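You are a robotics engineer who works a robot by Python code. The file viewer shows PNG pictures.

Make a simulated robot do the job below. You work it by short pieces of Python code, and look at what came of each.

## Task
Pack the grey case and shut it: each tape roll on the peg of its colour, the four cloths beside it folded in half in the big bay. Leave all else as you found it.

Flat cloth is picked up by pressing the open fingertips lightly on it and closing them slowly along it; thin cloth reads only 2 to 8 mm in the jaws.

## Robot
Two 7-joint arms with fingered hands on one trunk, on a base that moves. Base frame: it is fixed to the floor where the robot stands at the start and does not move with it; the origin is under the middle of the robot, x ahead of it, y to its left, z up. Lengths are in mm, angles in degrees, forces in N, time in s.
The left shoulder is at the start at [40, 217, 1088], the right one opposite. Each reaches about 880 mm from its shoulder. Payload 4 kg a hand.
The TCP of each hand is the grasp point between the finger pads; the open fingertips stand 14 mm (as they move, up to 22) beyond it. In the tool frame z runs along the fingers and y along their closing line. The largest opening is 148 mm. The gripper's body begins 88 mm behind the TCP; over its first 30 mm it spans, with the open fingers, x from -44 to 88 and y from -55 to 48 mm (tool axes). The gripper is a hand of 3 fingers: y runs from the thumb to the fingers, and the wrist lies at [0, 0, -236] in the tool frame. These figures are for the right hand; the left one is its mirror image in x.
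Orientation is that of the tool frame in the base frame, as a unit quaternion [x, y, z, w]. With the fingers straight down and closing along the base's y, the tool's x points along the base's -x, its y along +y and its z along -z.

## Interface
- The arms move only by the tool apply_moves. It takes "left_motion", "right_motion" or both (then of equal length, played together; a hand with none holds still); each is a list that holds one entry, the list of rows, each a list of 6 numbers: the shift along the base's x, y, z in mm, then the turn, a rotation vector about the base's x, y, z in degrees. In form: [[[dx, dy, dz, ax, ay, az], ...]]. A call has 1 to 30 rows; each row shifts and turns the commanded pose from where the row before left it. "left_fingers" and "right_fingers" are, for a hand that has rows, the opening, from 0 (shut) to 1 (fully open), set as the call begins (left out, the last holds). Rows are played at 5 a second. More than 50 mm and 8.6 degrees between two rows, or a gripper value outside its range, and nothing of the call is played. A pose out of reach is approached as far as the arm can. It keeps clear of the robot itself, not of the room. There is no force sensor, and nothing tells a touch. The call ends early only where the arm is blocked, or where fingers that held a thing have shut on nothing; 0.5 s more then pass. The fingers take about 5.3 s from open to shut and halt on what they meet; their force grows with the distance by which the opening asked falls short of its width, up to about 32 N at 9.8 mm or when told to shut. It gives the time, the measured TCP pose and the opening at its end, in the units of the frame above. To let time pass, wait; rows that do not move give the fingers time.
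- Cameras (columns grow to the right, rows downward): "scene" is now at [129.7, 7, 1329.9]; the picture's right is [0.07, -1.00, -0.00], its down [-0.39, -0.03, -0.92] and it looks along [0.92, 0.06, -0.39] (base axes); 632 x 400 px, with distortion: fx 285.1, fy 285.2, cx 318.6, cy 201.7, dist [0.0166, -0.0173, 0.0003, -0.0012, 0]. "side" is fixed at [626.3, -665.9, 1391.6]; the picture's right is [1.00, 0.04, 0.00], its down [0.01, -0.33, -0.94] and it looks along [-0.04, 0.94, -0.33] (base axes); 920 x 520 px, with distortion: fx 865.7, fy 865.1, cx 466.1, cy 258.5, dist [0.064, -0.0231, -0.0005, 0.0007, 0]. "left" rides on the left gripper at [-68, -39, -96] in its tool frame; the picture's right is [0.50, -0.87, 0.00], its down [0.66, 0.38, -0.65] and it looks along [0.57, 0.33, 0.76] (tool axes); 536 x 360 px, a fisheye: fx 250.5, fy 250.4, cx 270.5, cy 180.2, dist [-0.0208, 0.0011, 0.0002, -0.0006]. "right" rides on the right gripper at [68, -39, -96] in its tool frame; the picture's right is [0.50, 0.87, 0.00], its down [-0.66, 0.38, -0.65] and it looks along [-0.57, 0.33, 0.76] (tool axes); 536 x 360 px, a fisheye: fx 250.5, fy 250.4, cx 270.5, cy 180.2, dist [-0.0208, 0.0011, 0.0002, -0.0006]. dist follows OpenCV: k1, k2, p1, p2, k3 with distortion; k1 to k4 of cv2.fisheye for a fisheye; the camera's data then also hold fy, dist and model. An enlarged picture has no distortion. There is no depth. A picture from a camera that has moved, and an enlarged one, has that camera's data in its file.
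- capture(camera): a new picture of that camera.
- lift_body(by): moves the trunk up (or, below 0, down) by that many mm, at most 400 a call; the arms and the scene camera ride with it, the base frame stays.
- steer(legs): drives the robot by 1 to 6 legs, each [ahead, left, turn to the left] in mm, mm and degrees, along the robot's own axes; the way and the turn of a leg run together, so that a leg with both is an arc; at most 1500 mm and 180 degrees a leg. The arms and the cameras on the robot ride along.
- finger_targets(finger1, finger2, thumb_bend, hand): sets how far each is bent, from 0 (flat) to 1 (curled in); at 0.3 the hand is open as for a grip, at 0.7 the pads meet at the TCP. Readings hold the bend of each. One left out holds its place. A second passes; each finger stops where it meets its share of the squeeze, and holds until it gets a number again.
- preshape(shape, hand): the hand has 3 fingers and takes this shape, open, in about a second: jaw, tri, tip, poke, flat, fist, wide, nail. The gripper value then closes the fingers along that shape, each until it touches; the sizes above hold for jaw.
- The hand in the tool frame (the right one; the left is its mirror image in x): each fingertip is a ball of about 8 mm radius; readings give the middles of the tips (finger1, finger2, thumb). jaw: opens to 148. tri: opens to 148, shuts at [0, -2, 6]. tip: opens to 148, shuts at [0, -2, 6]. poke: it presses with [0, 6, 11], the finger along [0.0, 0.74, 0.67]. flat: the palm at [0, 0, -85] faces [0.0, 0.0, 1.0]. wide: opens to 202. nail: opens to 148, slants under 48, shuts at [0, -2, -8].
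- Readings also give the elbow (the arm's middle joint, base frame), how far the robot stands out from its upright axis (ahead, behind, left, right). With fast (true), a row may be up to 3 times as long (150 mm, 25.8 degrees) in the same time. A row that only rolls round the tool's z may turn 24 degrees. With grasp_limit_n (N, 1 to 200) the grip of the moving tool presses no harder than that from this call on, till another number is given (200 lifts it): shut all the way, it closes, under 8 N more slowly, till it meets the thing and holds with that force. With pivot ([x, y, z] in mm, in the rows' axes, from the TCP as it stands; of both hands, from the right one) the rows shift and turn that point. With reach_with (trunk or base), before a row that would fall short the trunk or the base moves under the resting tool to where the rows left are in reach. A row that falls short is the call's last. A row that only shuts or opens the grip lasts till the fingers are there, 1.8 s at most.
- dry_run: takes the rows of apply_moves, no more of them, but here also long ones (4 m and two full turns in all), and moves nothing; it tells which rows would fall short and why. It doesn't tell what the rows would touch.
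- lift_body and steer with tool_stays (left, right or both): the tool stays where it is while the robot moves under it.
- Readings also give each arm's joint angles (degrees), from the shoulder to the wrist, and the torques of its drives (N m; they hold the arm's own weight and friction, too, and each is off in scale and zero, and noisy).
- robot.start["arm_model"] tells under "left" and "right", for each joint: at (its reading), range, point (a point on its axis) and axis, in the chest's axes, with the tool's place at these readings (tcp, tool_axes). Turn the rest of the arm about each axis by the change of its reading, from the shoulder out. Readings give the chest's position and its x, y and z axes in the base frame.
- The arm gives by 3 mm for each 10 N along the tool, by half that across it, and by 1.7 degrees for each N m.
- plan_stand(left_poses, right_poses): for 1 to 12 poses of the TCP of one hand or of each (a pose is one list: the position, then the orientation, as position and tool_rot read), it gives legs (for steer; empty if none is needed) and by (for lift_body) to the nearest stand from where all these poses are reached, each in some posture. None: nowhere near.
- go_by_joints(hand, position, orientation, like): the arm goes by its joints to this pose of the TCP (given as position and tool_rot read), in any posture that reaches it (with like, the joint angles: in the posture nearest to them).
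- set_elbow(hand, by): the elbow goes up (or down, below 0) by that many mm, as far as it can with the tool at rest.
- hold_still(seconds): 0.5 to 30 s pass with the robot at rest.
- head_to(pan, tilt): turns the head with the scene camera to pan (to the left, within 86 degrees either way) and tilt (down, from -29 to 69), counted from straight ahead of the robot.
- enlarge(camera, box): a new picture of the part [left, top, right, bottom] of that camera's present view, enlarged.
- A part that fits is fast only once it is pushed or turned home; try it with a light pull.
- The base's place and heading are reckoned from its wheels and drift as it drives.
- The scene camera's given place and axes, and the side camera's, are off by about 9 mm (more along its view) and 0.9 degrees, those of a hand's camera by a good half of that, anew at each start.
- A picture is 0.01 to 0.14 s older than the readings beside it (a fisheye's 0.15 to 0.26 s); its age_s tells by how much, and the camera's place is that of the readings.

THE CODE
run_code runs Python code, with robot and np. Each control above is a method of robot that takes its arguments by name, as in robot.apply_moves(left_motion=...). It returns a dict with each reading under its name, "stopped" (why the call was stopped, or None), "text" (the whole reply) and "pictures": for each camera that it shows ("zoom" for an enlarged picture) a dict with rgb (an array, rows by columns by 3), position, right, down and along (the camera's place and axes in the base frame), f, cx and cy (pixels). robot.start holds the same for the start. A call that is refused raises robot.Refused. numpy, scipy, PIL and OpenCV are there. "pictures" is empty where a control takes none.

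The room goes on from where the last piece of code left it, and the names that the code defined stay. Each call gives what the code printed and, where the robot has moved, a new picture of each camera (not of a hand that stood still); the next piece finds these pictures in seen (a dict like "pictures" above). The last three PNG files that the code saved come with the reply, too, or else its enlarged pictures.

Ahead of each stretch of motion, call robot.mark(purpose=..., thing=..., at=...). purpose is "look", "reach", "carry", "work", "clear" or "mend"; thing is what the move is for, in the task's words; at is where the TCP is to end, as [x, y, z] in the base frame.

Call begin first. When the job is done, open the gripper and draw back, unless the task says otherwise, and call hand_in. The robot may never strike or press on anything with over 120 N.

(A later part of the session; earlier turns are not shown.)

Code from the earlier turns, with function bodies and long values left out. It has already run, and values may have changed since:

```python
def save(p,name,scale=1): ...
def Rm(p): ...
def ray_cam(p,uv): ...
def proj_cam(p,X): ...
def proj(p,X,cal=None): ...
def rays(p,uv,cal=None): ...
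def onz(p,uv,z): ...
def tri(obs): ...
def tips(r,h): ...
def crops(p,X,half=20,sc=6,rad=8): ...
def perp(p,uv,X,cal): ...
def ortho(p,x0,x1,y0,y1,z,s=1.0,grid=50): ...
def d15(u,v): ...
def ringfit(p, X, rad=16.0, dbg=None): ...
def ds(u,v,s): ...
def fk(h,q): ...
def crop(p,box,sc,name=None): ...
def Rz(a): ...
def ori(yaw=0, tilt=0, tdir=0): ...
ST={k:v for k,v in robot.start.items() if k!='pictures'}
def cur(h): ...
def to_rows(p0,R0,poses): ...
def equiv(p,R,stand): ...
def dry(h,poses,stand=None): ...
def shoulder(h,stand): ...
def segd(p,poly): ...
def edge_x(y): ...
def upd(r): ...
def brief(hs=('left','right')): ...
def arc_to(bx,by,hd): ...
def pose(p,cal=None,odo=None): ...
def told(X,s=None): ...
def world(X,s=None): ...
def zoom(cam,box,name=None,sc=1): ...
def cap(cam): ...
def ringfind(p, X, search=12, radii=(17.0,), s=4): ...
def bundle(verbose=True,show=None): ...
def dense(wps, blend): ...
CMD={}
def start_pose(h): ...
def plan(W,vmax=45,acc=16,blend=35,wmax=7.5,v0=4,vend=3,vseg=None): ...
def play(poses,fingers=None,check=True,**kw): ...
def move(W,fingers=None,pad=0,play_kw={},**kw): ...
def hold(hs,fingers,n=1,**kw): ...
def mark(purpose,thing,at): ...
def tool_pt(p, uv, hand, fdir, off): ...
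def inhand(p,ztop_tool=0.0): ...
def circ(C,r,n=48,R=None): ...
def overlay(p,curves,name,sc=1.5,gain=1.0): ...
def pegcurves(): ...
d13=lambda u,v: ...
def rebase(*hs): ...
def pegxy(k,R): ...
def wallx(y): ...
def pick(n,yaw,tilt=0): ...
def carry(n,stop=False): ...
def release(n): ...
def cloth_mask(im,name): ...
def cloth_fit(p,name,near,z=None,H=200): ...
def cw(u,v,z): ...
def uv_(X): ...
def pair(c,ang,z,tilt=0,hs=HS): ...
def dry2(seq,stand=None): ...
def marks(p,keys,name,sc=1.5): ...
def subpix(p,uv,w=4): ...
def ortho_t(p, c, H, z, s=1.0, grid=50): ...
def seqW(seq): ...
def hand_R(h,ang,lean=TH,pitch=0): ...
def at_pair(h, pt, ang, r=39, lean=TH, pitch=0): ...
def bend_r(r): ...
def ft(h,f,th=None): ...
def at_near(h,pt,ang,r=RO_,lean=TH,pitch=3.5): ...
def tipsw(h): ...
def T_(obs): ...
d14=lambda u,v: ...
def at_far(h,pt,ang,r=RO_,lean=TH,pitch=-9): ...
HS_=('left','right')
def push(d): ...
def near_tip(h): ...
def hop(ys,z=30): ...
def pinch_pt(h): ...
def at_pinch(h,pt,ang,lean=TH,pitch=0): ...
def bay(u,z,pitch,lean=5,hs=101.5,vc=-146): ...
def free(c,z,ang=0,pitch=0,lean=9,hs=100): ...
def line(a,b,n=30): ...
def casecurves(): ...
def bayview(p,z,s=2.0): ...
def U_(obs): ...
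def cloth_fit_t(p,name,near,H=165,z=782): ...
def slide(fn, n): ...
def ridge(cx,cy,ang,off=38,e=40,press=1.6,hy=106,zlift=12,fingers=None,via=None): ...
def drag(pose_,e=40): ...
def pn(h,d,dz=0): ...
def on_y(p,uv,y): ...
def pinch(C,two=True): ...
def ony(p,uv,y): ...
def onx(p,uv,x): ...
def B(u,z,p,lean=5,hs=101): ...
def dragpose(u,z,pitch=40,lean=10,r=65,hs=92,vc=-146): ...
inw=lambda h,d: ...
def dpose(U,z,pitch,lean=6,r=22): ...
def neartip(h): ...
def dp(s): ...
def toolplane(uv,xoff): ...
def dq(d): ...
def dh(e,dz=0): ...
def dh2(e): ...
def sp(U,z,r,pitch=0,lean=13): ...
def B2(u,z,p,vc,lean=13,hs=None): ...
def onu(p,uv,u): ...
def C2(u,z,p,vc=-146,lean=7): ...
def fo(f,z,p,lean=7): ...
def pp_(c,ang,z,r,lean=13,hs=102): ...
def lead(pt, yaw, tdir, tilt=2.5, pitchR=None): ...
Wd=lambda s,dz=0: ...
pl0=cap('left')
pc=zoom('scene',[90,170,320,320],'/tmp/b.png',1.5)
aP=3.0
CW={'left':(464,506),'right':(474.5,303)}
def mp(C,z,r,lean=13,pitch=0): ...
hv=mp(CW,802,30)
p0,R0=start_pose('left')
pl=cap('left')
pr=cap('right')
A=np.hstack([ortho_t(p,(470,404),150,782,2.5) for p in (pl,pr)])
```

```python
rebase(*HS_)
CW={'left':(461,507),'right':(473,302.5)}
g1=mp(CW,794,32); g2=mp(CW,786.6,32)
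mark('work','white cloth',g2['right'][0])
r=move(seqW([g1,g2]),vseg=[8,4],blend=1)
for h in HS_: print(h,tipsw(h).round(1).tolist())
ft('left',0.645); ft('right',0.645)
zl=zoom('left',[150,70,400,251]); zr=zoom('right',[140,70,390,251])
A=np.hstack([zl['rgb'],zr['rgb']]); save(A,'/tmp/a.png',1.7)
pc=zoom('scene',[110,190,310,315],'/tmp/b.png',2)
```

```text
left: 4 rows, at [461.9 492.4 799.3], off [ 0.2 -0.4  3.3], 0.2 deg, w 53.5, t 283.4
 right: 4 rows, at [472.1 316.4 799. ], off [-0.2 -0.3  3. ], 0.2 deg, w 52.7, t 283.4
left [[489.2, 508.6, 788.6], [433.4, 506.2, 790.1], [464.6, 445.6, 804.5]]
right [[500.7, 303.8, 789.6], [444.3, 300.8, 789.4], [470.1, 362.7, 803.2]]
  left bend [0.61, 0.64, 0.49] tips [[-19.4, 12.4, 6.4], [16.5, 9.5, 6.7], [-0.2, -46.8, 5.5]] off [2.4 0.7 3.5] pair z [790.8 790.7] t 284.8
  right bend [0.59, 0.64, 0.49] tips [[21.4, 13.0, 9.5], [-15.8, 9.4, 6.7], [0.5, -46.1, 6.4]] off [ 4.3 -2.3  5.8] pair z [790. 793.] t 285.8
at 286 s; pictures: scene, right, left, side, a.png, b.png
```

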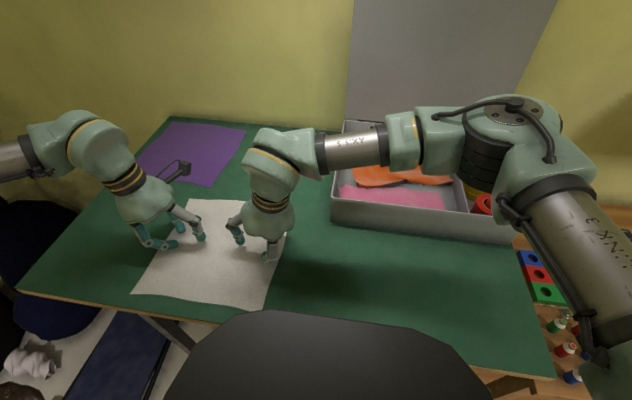

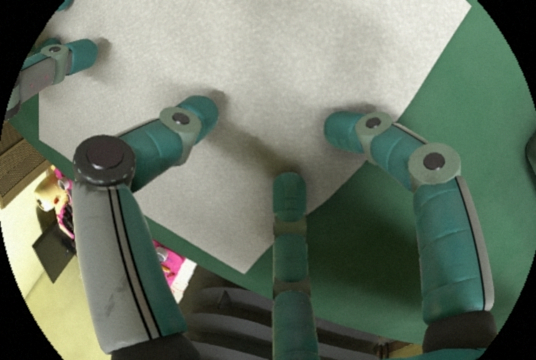

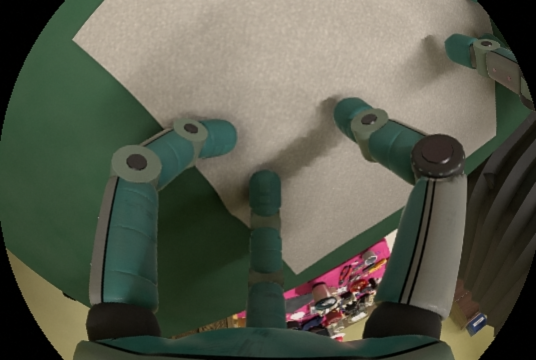

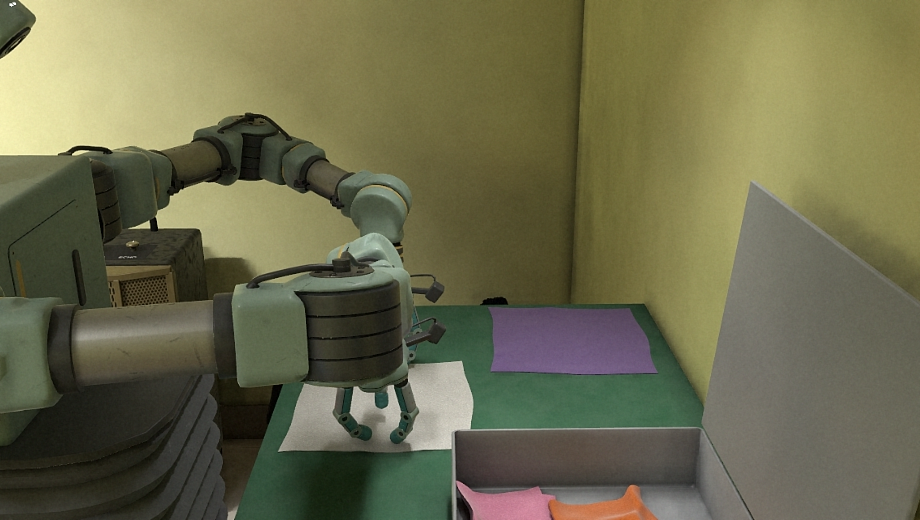

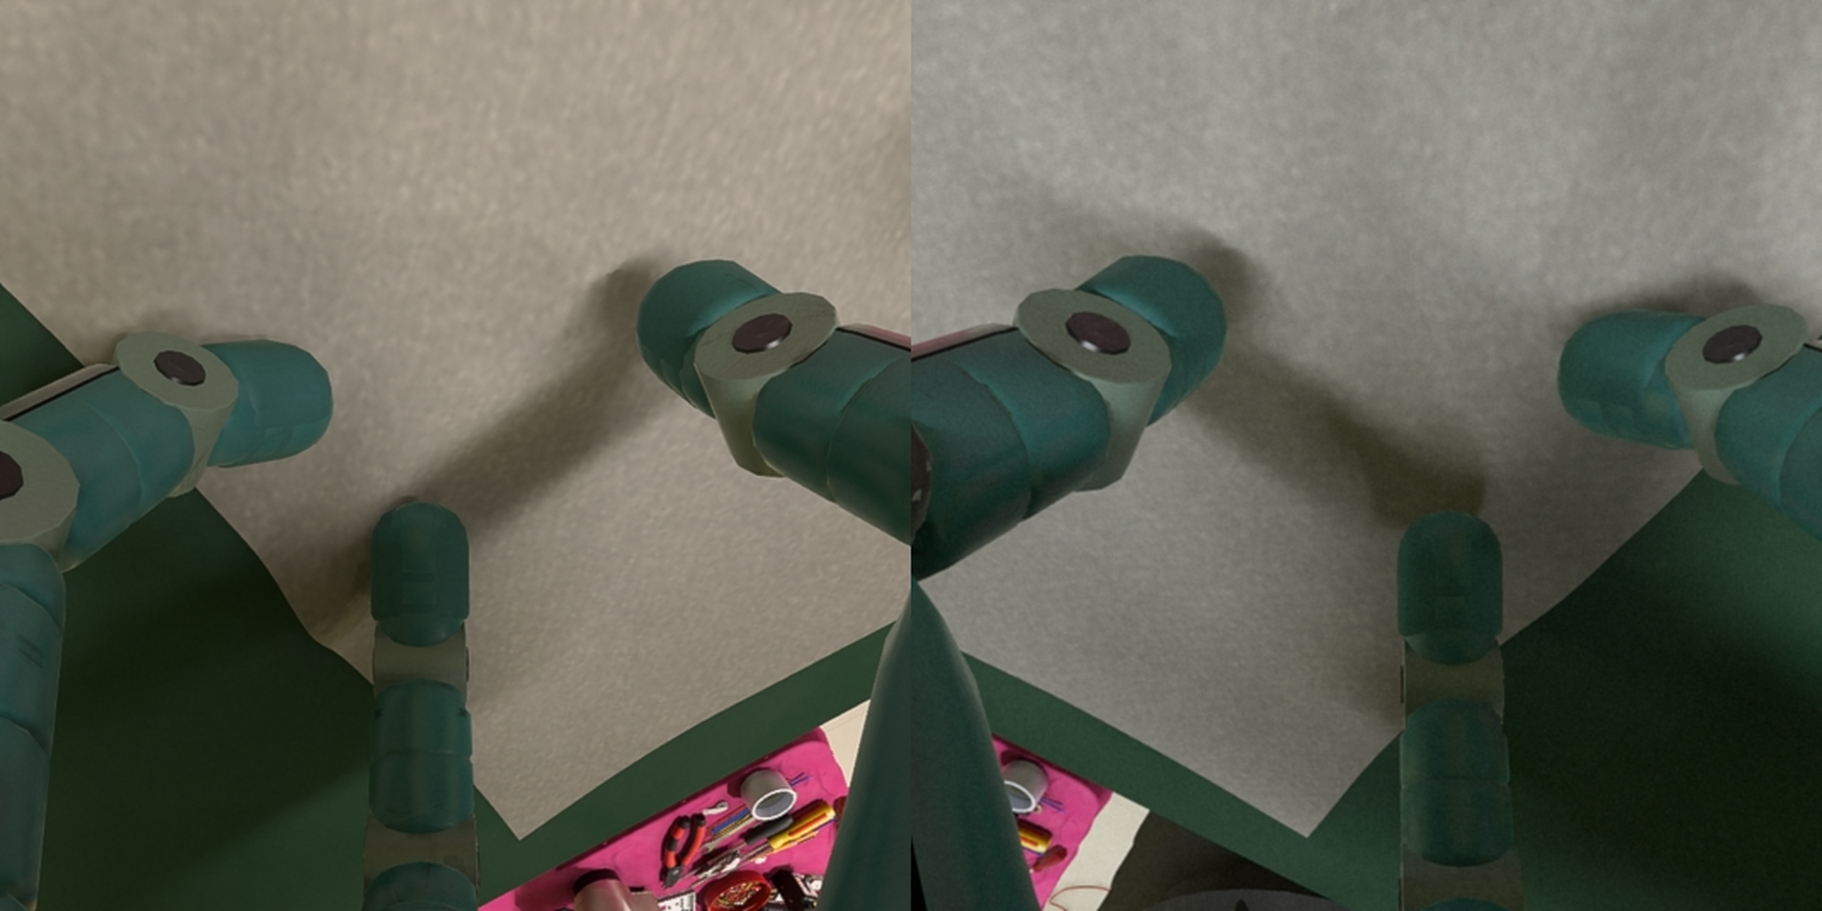

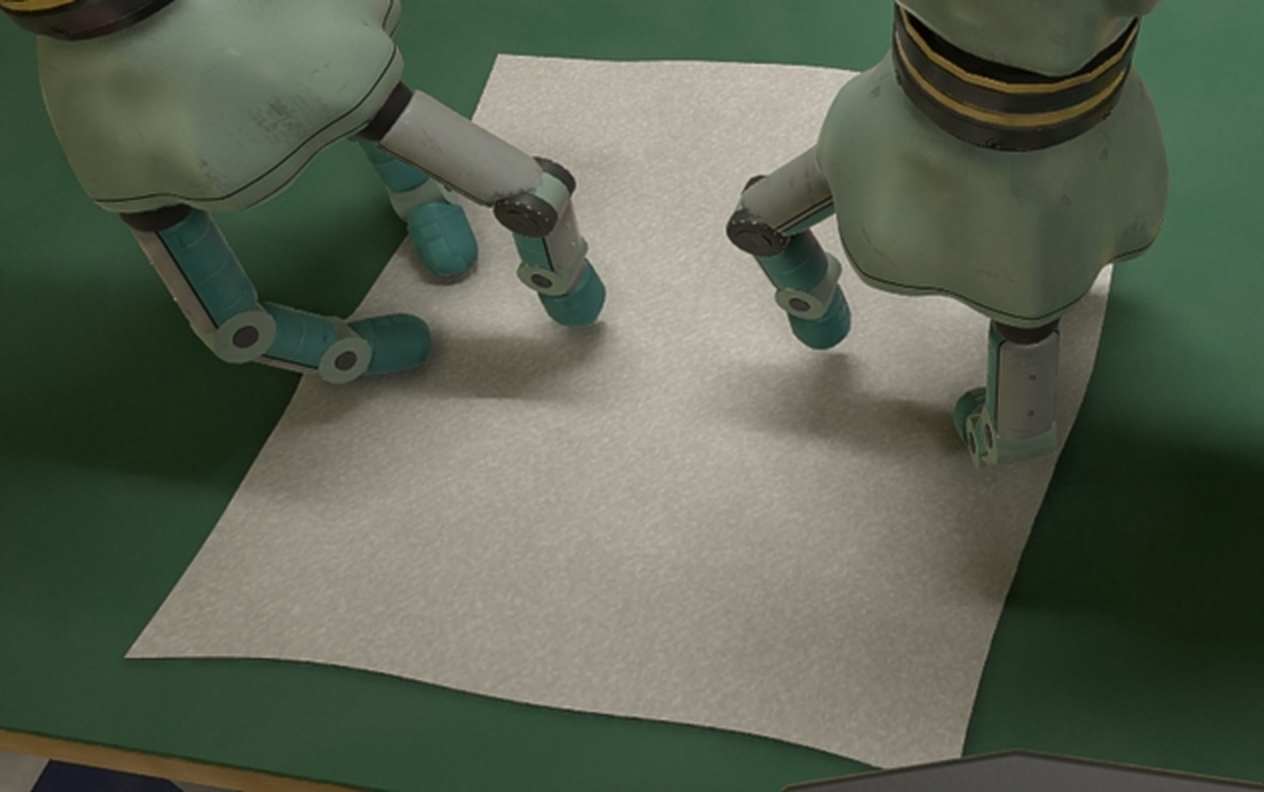

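```python
pl=cap('left'); pr=cap('right')
A=np.hstack([ortho_t(p,(470,404),150,782,2.5) for p in (pl,pr)]); save(A,'/tmp/a.png')
save(ortho_t(pc,(470,404),150,782,2.5),'/tmp/b.png')
for h in HS_: print(h,tipsw(h).round(1).tolist(),CMD[h][0].round(1))
```

```text
left [[483.1, 504.6, 790.7], [447.4, 499.8, 790.7], [466.9, 446.1, 804.5]] [461.7 492.8 796. ]
right [[498.7, 304.8, 790.0], [461.3, 306.0, 793.0], [474.9, 360.7, 805.7]] [472.3 316.7 796. ]
at 286 s; pictures: a.png, b.png
```

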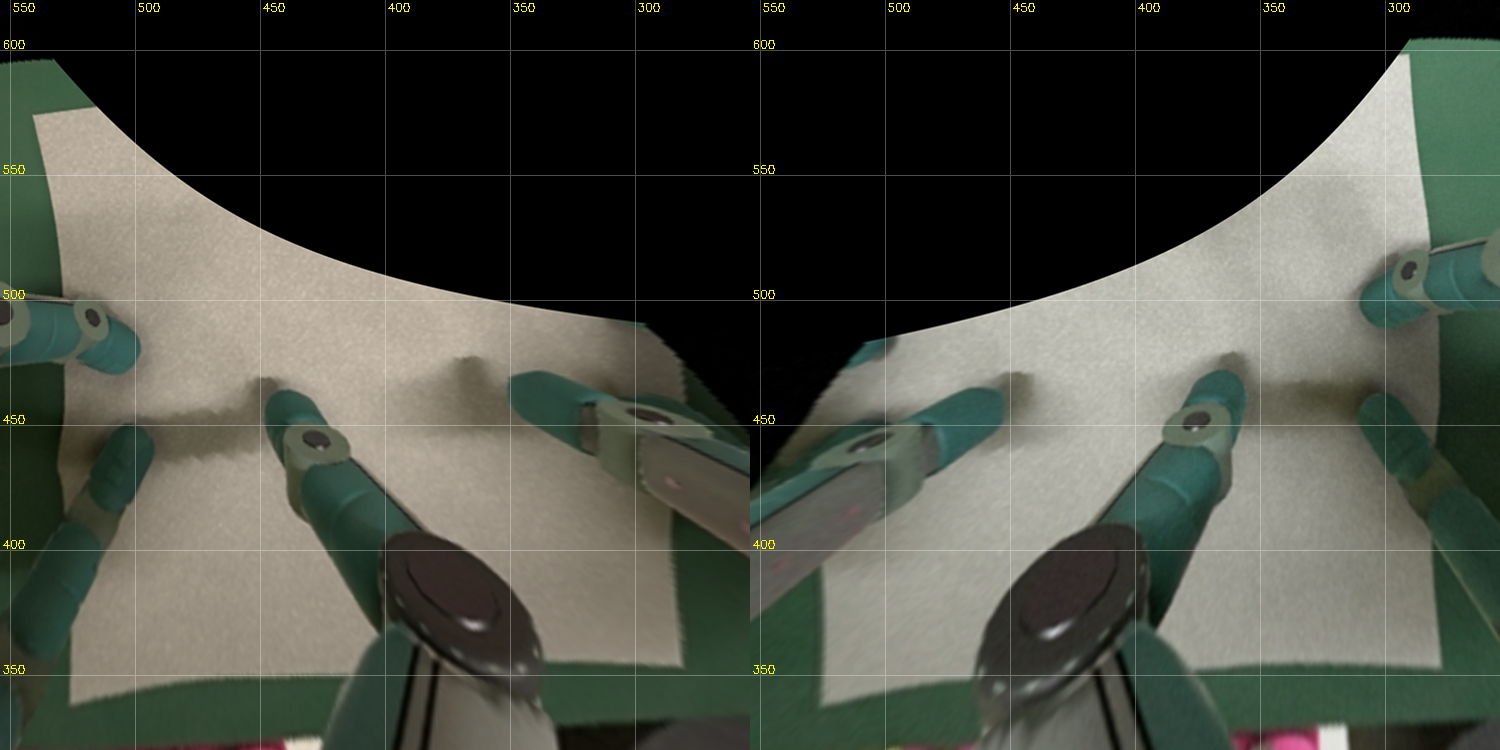

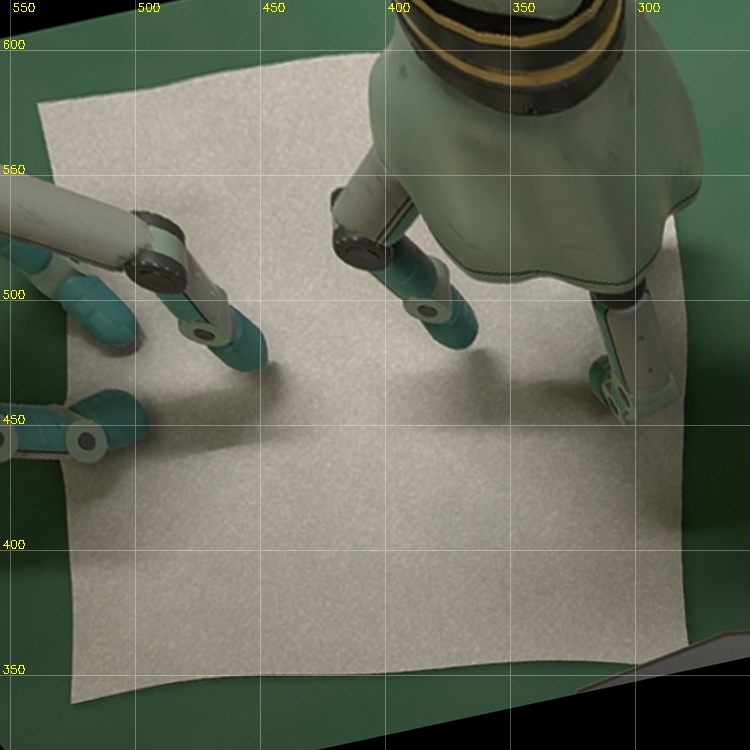

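```python
def far_nom(h):
    p,R=CMD[h]; s=-1 if h=='left' else 1
    return p+R.apply([s*16.5,9.5,6])
F0={h:far_nom(h) for h in HS_}; print(F0)
F1={'left':np.array([466.,505.,787.2]),'right':np.array([475.,303.,787.2])}
def fp(s):
    k=min(1,s/0.55); k=k*k*(3-2*k); m=max(0,(s-0.15)/0.85)
    return {h:at_far(h,np.r_[(F0[h]+(F1[h]-F0[h])*m)[:2],F0[h][2]+(F1[h][2]-F0[h][2])*min(1,s*5)],aP,19,13,-20*k) for h in HS_}
mark('work','white cloth',fp(1)['right'][0])
r=play(seqW([fp(s) for s in np.linspace(0,1,10)[1:]]))
for h in HS_: print(h,tipsw(h).round(1).tolist(),ST[h+'_fingertips'],ST[h+'_bend'])
zl=zoom('left',[150,70,400,251]); zr=zoom('right',[140,70,390,251])
A=np.hstack([zl['rgb'],zr['rgb']]); save(A,'/tmp/a.png',1.7)
pc=zoom('scene',[110,190,310,315],'/tmp/b.png',2)
zs=zoom('side',[320,380,460,459],'/tmp/c.png',1.3)
```

```text
{'left': array([477.809, 501.539, 788.062]), 'right': array([489.146, 309.688, 788.062])}
 left: 9 rows, at [455.4 495.9 802.1], off [ 1.7 -0.5  1.8], 0.3 deg, w 42.1, t 287.9
 right: 9 rows, at [462.1 310.3 800.5], off [0.2 0.1 0.2], 0.2 deg, w 38.3, t 287.9
left [[468.8, 503.2, 788.9], [436.5, 502.6, 799.5], [459.9, 449.2, 807.0]] [[-17.4, 8.2, 6.1], [16.5, 9.5, 6.7], [-0.2, -46.8, 5.5]] [0.64, 0.64, 0.49]
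right [[469.4, 306.1, 788.7], [444.7, 301.7, 797.8], [461.5, 356.7, 804.0]] [[10.7, 6.4, 7.4], [-15.8, 9.4, 6.7], [0.5, -46.1, 6.4]] [0.67, 0.64, 0.49]
at 288 s; pictures: scene, right, left, side, a.png, b.png, c.png
```

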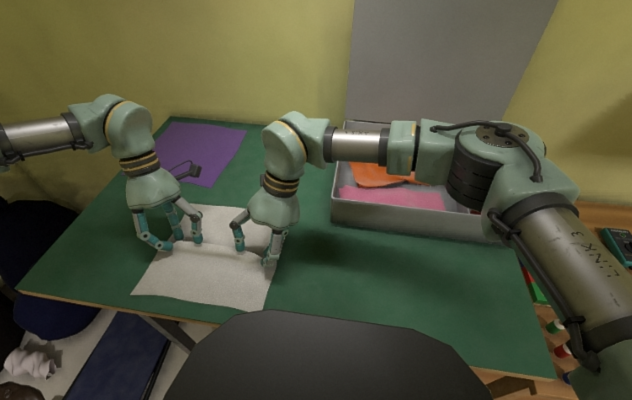

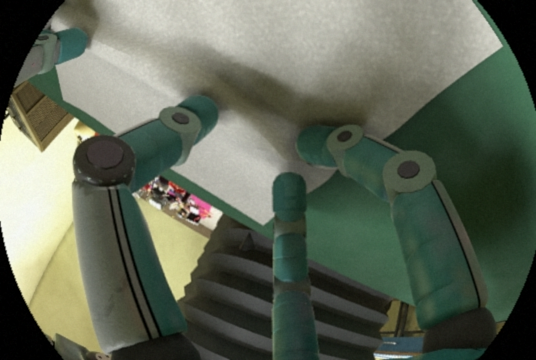

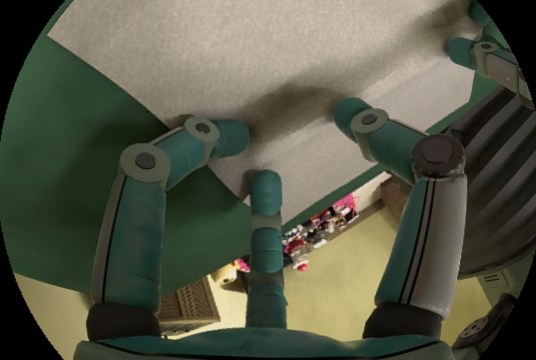

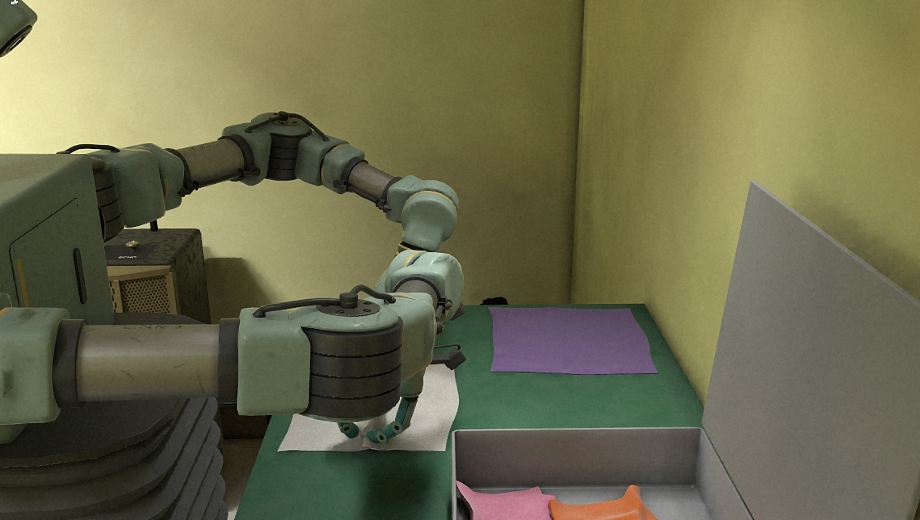

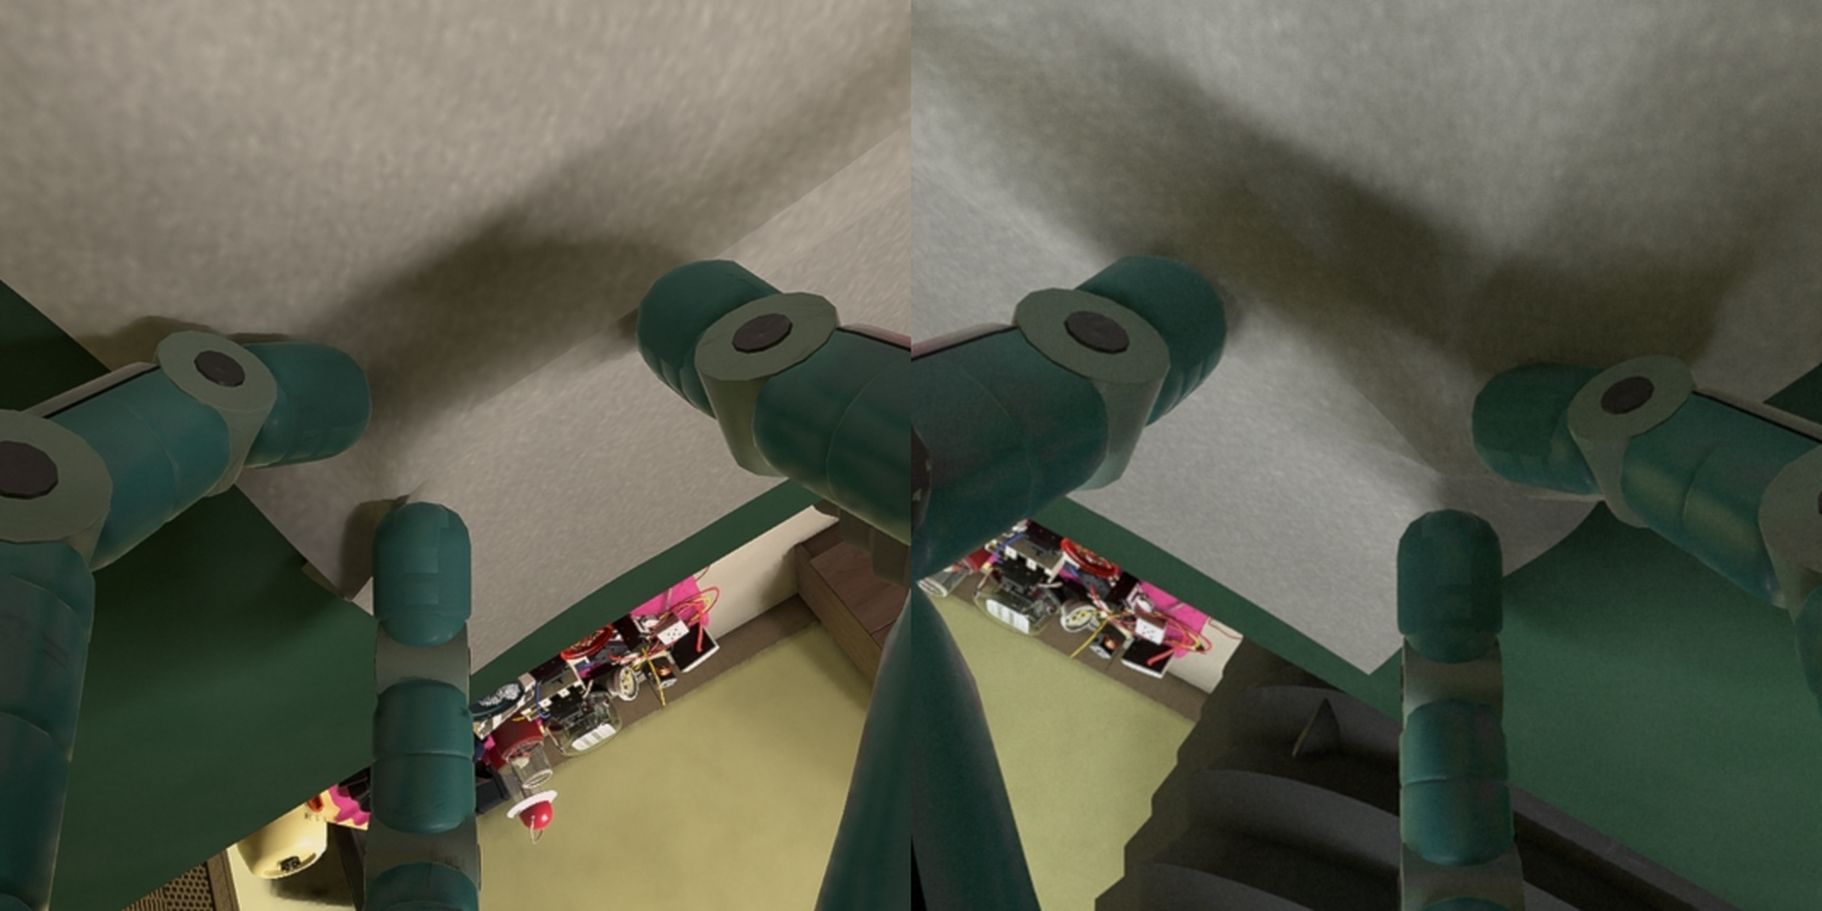

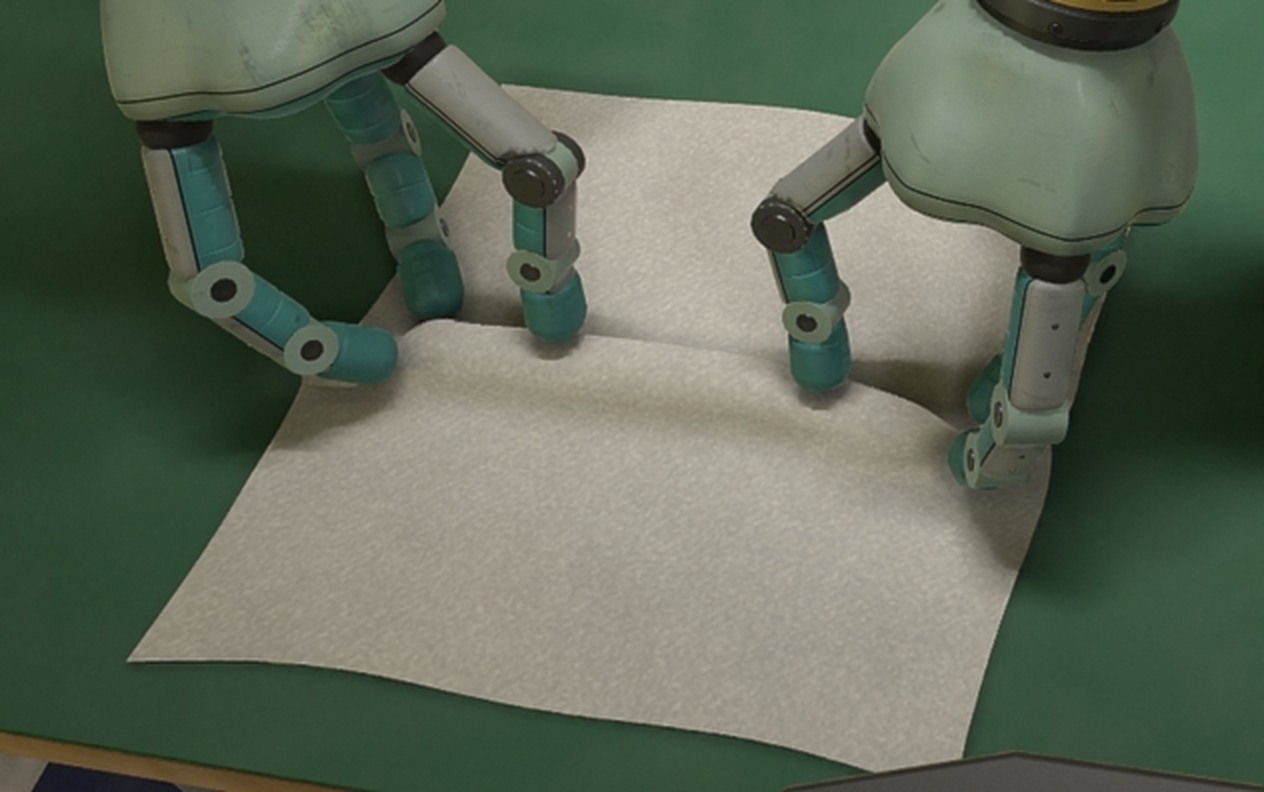

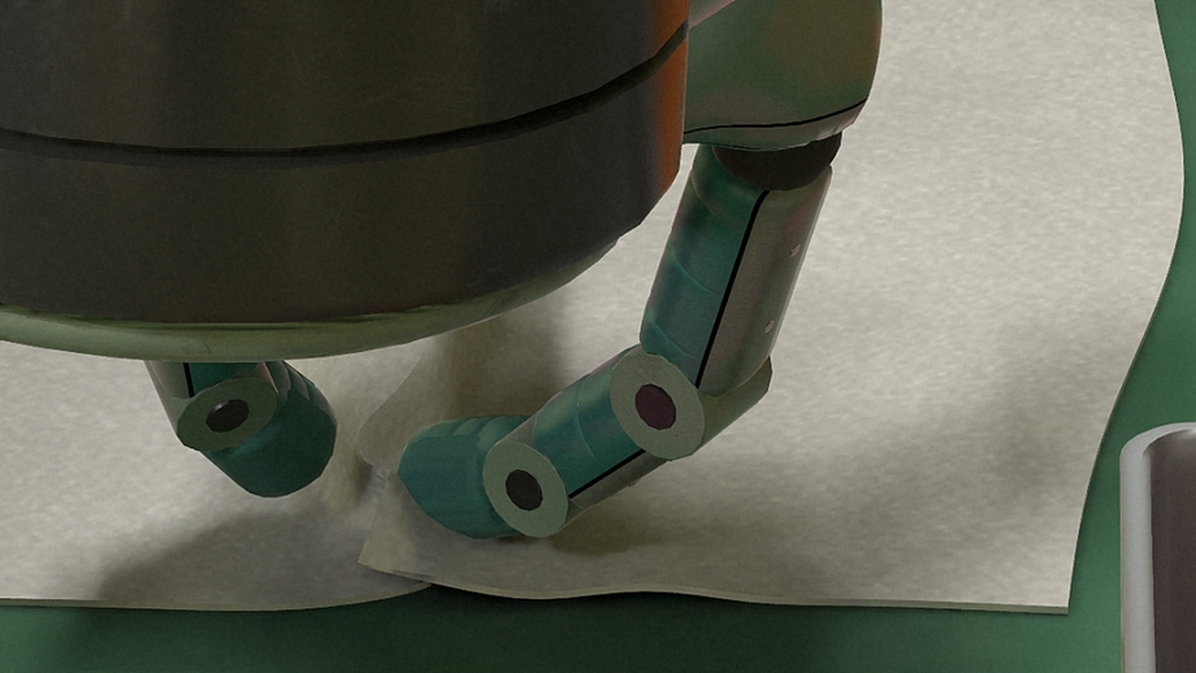

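```python
pl=cap('left'); pr=cap('right')
A=np.hstack([ortho_t(p,(470,404),150,782,2.5) for p in (pl,pr)]); save(A,'/tmp/a.png')
save(ortho_t(pc,(470,404),150,782,2.5),'/tmp/b.png')
zs2=zoom('side',[265,395,465,470],'/tmp/c.png',1.6)
for q in [(360,562),(432,585),(1068,611),(395,470)]: print(q,ony(zs,np.array(q)/1.3,281).round(1))
```

```text
(360, 562) [463.1 281.3 789.9]
(432, 585) [473.7 281.1 786.2]
(1068, 611) [568.5 279.4 784.3]
(395, 470) [468.9 281.2 805.8]
at 288 s; pictures: a.png, b.png, c.png
```

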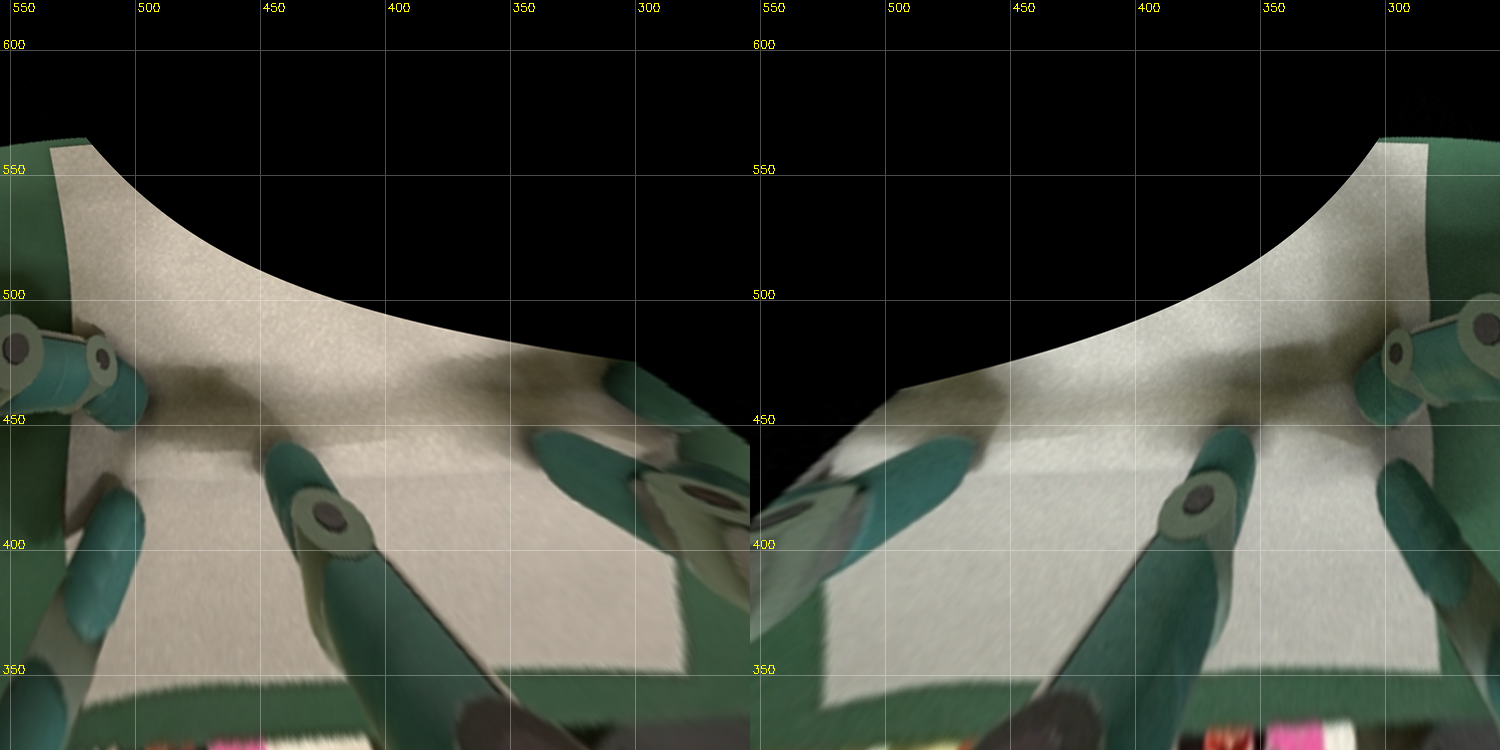

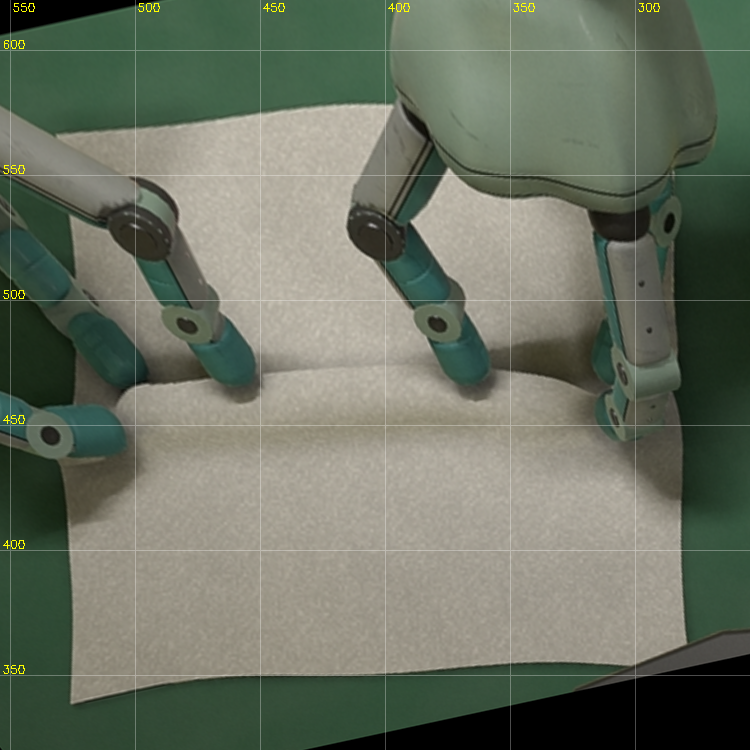

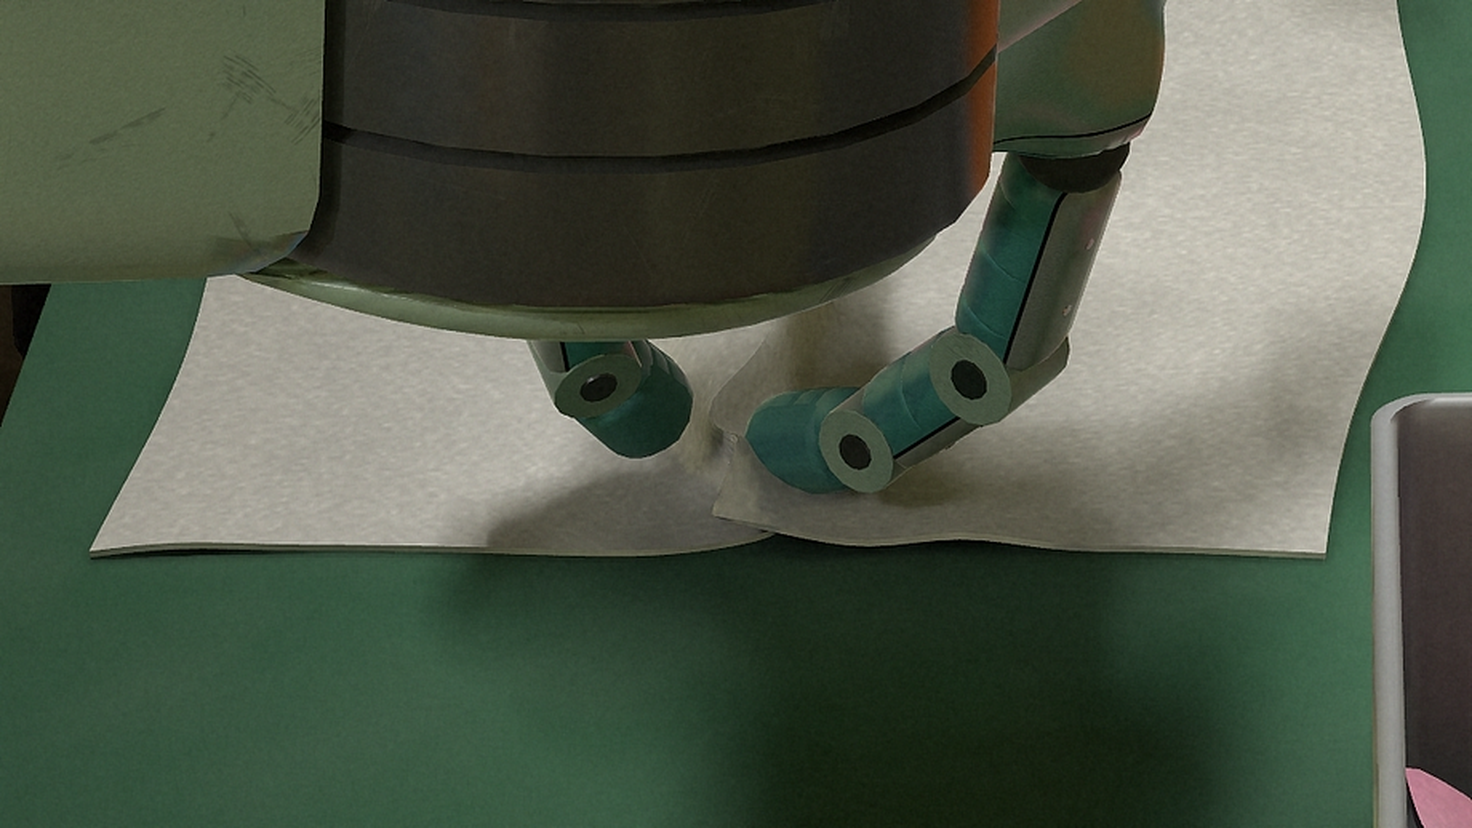

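```python
zl2=zoom('left',[190,120,340,221],'/tmp/a.png',1.8)
pc2=zoom('scene',[150,228,210,266],'/tmp/b.png',1.8)
for z in (794,798,802):
    print(z,[told(onz(zl,np.array(q)/1.7,z)).round(0)[:2].tolist() for q in [(345,597),(420,490),(470,400),(620,320)]], [told(onz(pc,np.array(q)/2,z)).round(0)[:2].tolist() for q in [(405,335),(440,320),(520,330)]])
```

```text
794 [[423.0, 523.0], [441.0, 498.0], [454.0, 482.0], [452.0, 455.0]] [[451.0, 498.0], [459.0, 490.0], [461.0, 463.0]]
798 [[429.0, 521.0], [446.0, 497.0], [459.0, 482.0], [457.0, 456.0]] [[449.0, 495.0], [457.0, 487.0], [459.0, 460.0]]
802 [[435.0, 520.0], [451.0, 497.0], [463.0, 482.0], [461.0, 458.0]] [[447.0, 493.0], [455.0, 485.0], [457.0, 458.0]]
at 288 s; pictures: a.png, b.png
```

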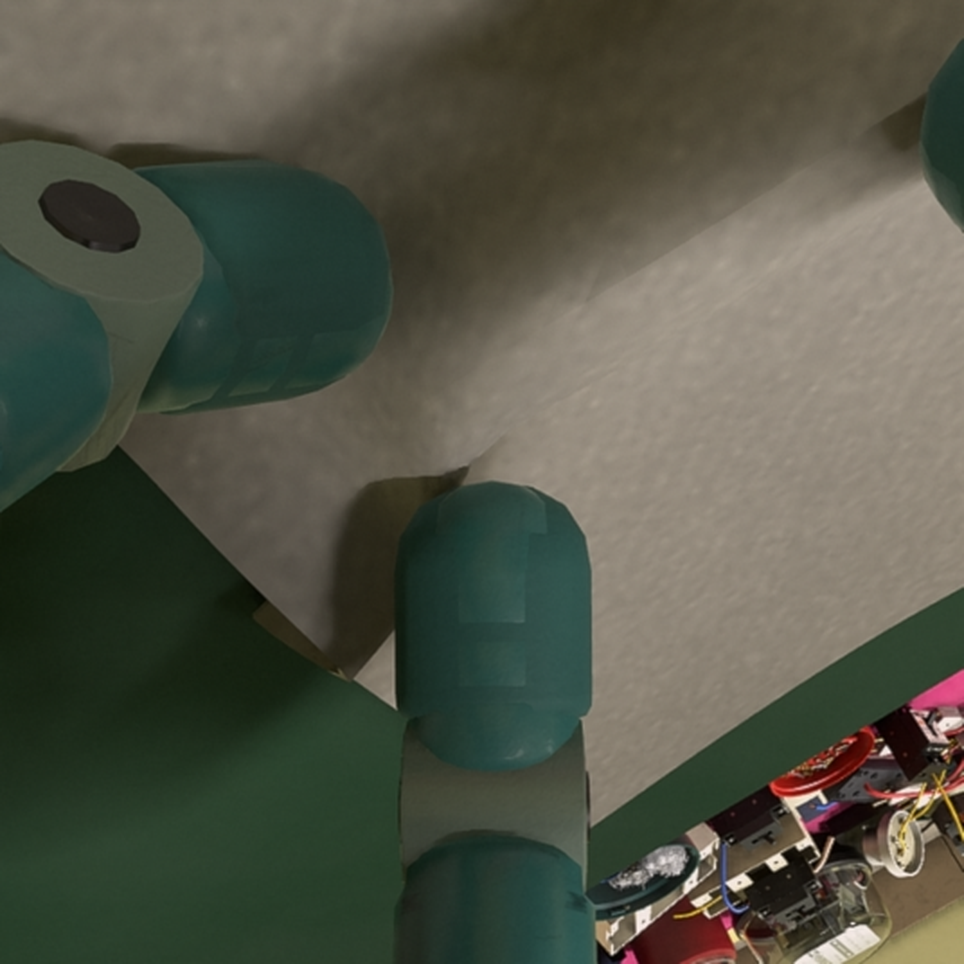

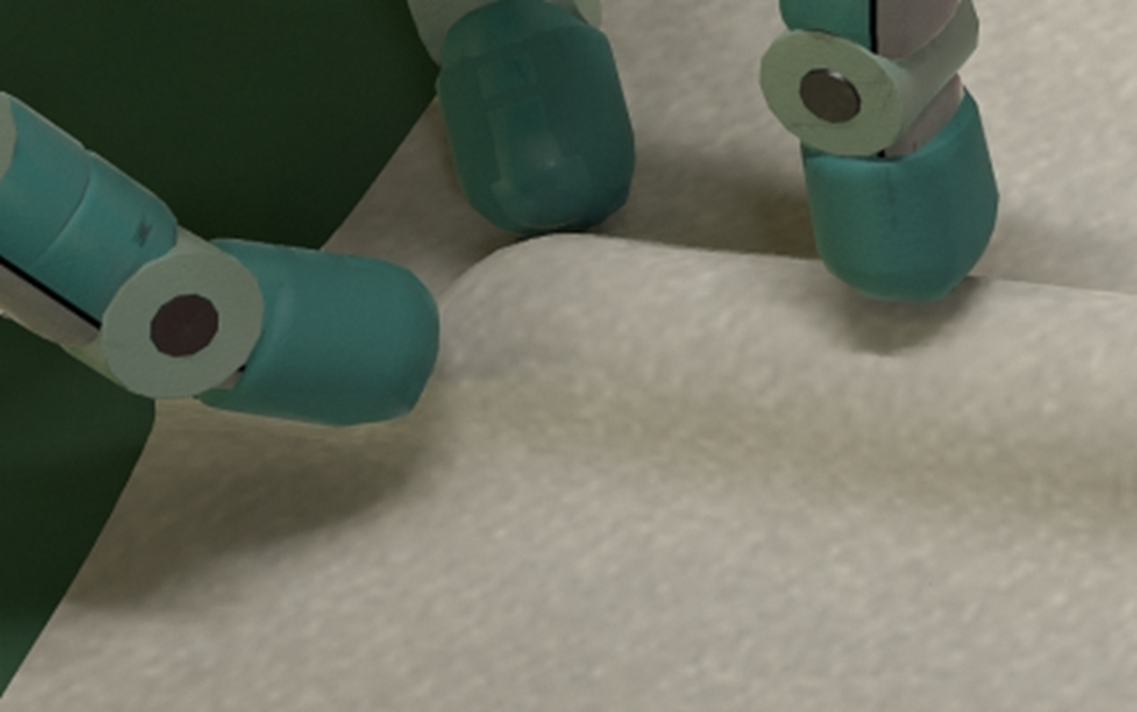

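```python
CW={'left':(456,485),'right':(460.5,325)}
a={h:(start_pose(h)[0]+[2,0,16],start_pose(h)[1]) for h in HS_}
g0=mp(CW,810,19); g1=mp(CW,799,19)
mark('reach','white cloth',g1['right'][0])
r=move(seqW([a,g0,g1]),vseg=[10,24,6],blend=[6,3])
for h in HS_: print(h,tipsw(h).round(1).tolist(),ST[h+'_fingertips'],ST[h+'_bend'])
zl=zoom('left',[150,70,400,251]); zr=zoom('right',[140,70,390,251])
A=np.hstack([zl['rgb'],zr['rgb']]); save(A,'/tmp/a.png',1.7)
pc=zoom('scene',[140,210,300,290],'/tmp/b.png',2)
zs=zoom('side',[320,380,460,459],'/tmp/c.png',1.3)
```

```text
left: 10 rows, at [456.8 477.  807.7], off [ 0.4 -0.1  0.7], 0.2 deg, w 44.3, t 290.4
 right: 10 rows, at [460.2 333.  806.8], off [ 0.1  0.1 -0.2], 0.3 deg, w 39.2, t 290.4
left [[473.7, 486.5, 798.3], [439.9, 483.8, 799.1], [459.5, 430.2, 812.9]] [[-17.4, 10.5, 7.2], [16.5, 9.5, 6.7], [-0.2, -46.8, 5.5]] [0.63, 0.64, 0.49]
right [[470.0, 328.8, 797.2], [444.8, 324.5, 798.2], [458.2, 379.3, 810.8]] [[9.6, 6.7, 8.3], [-15.8, 9.4, 6.7], [0.5, -46.1, 6.4]] [0.67, 0.64, 0.49]
at 290 s; pictures: scene, right, left, side, a.png, b.png, c.png
```

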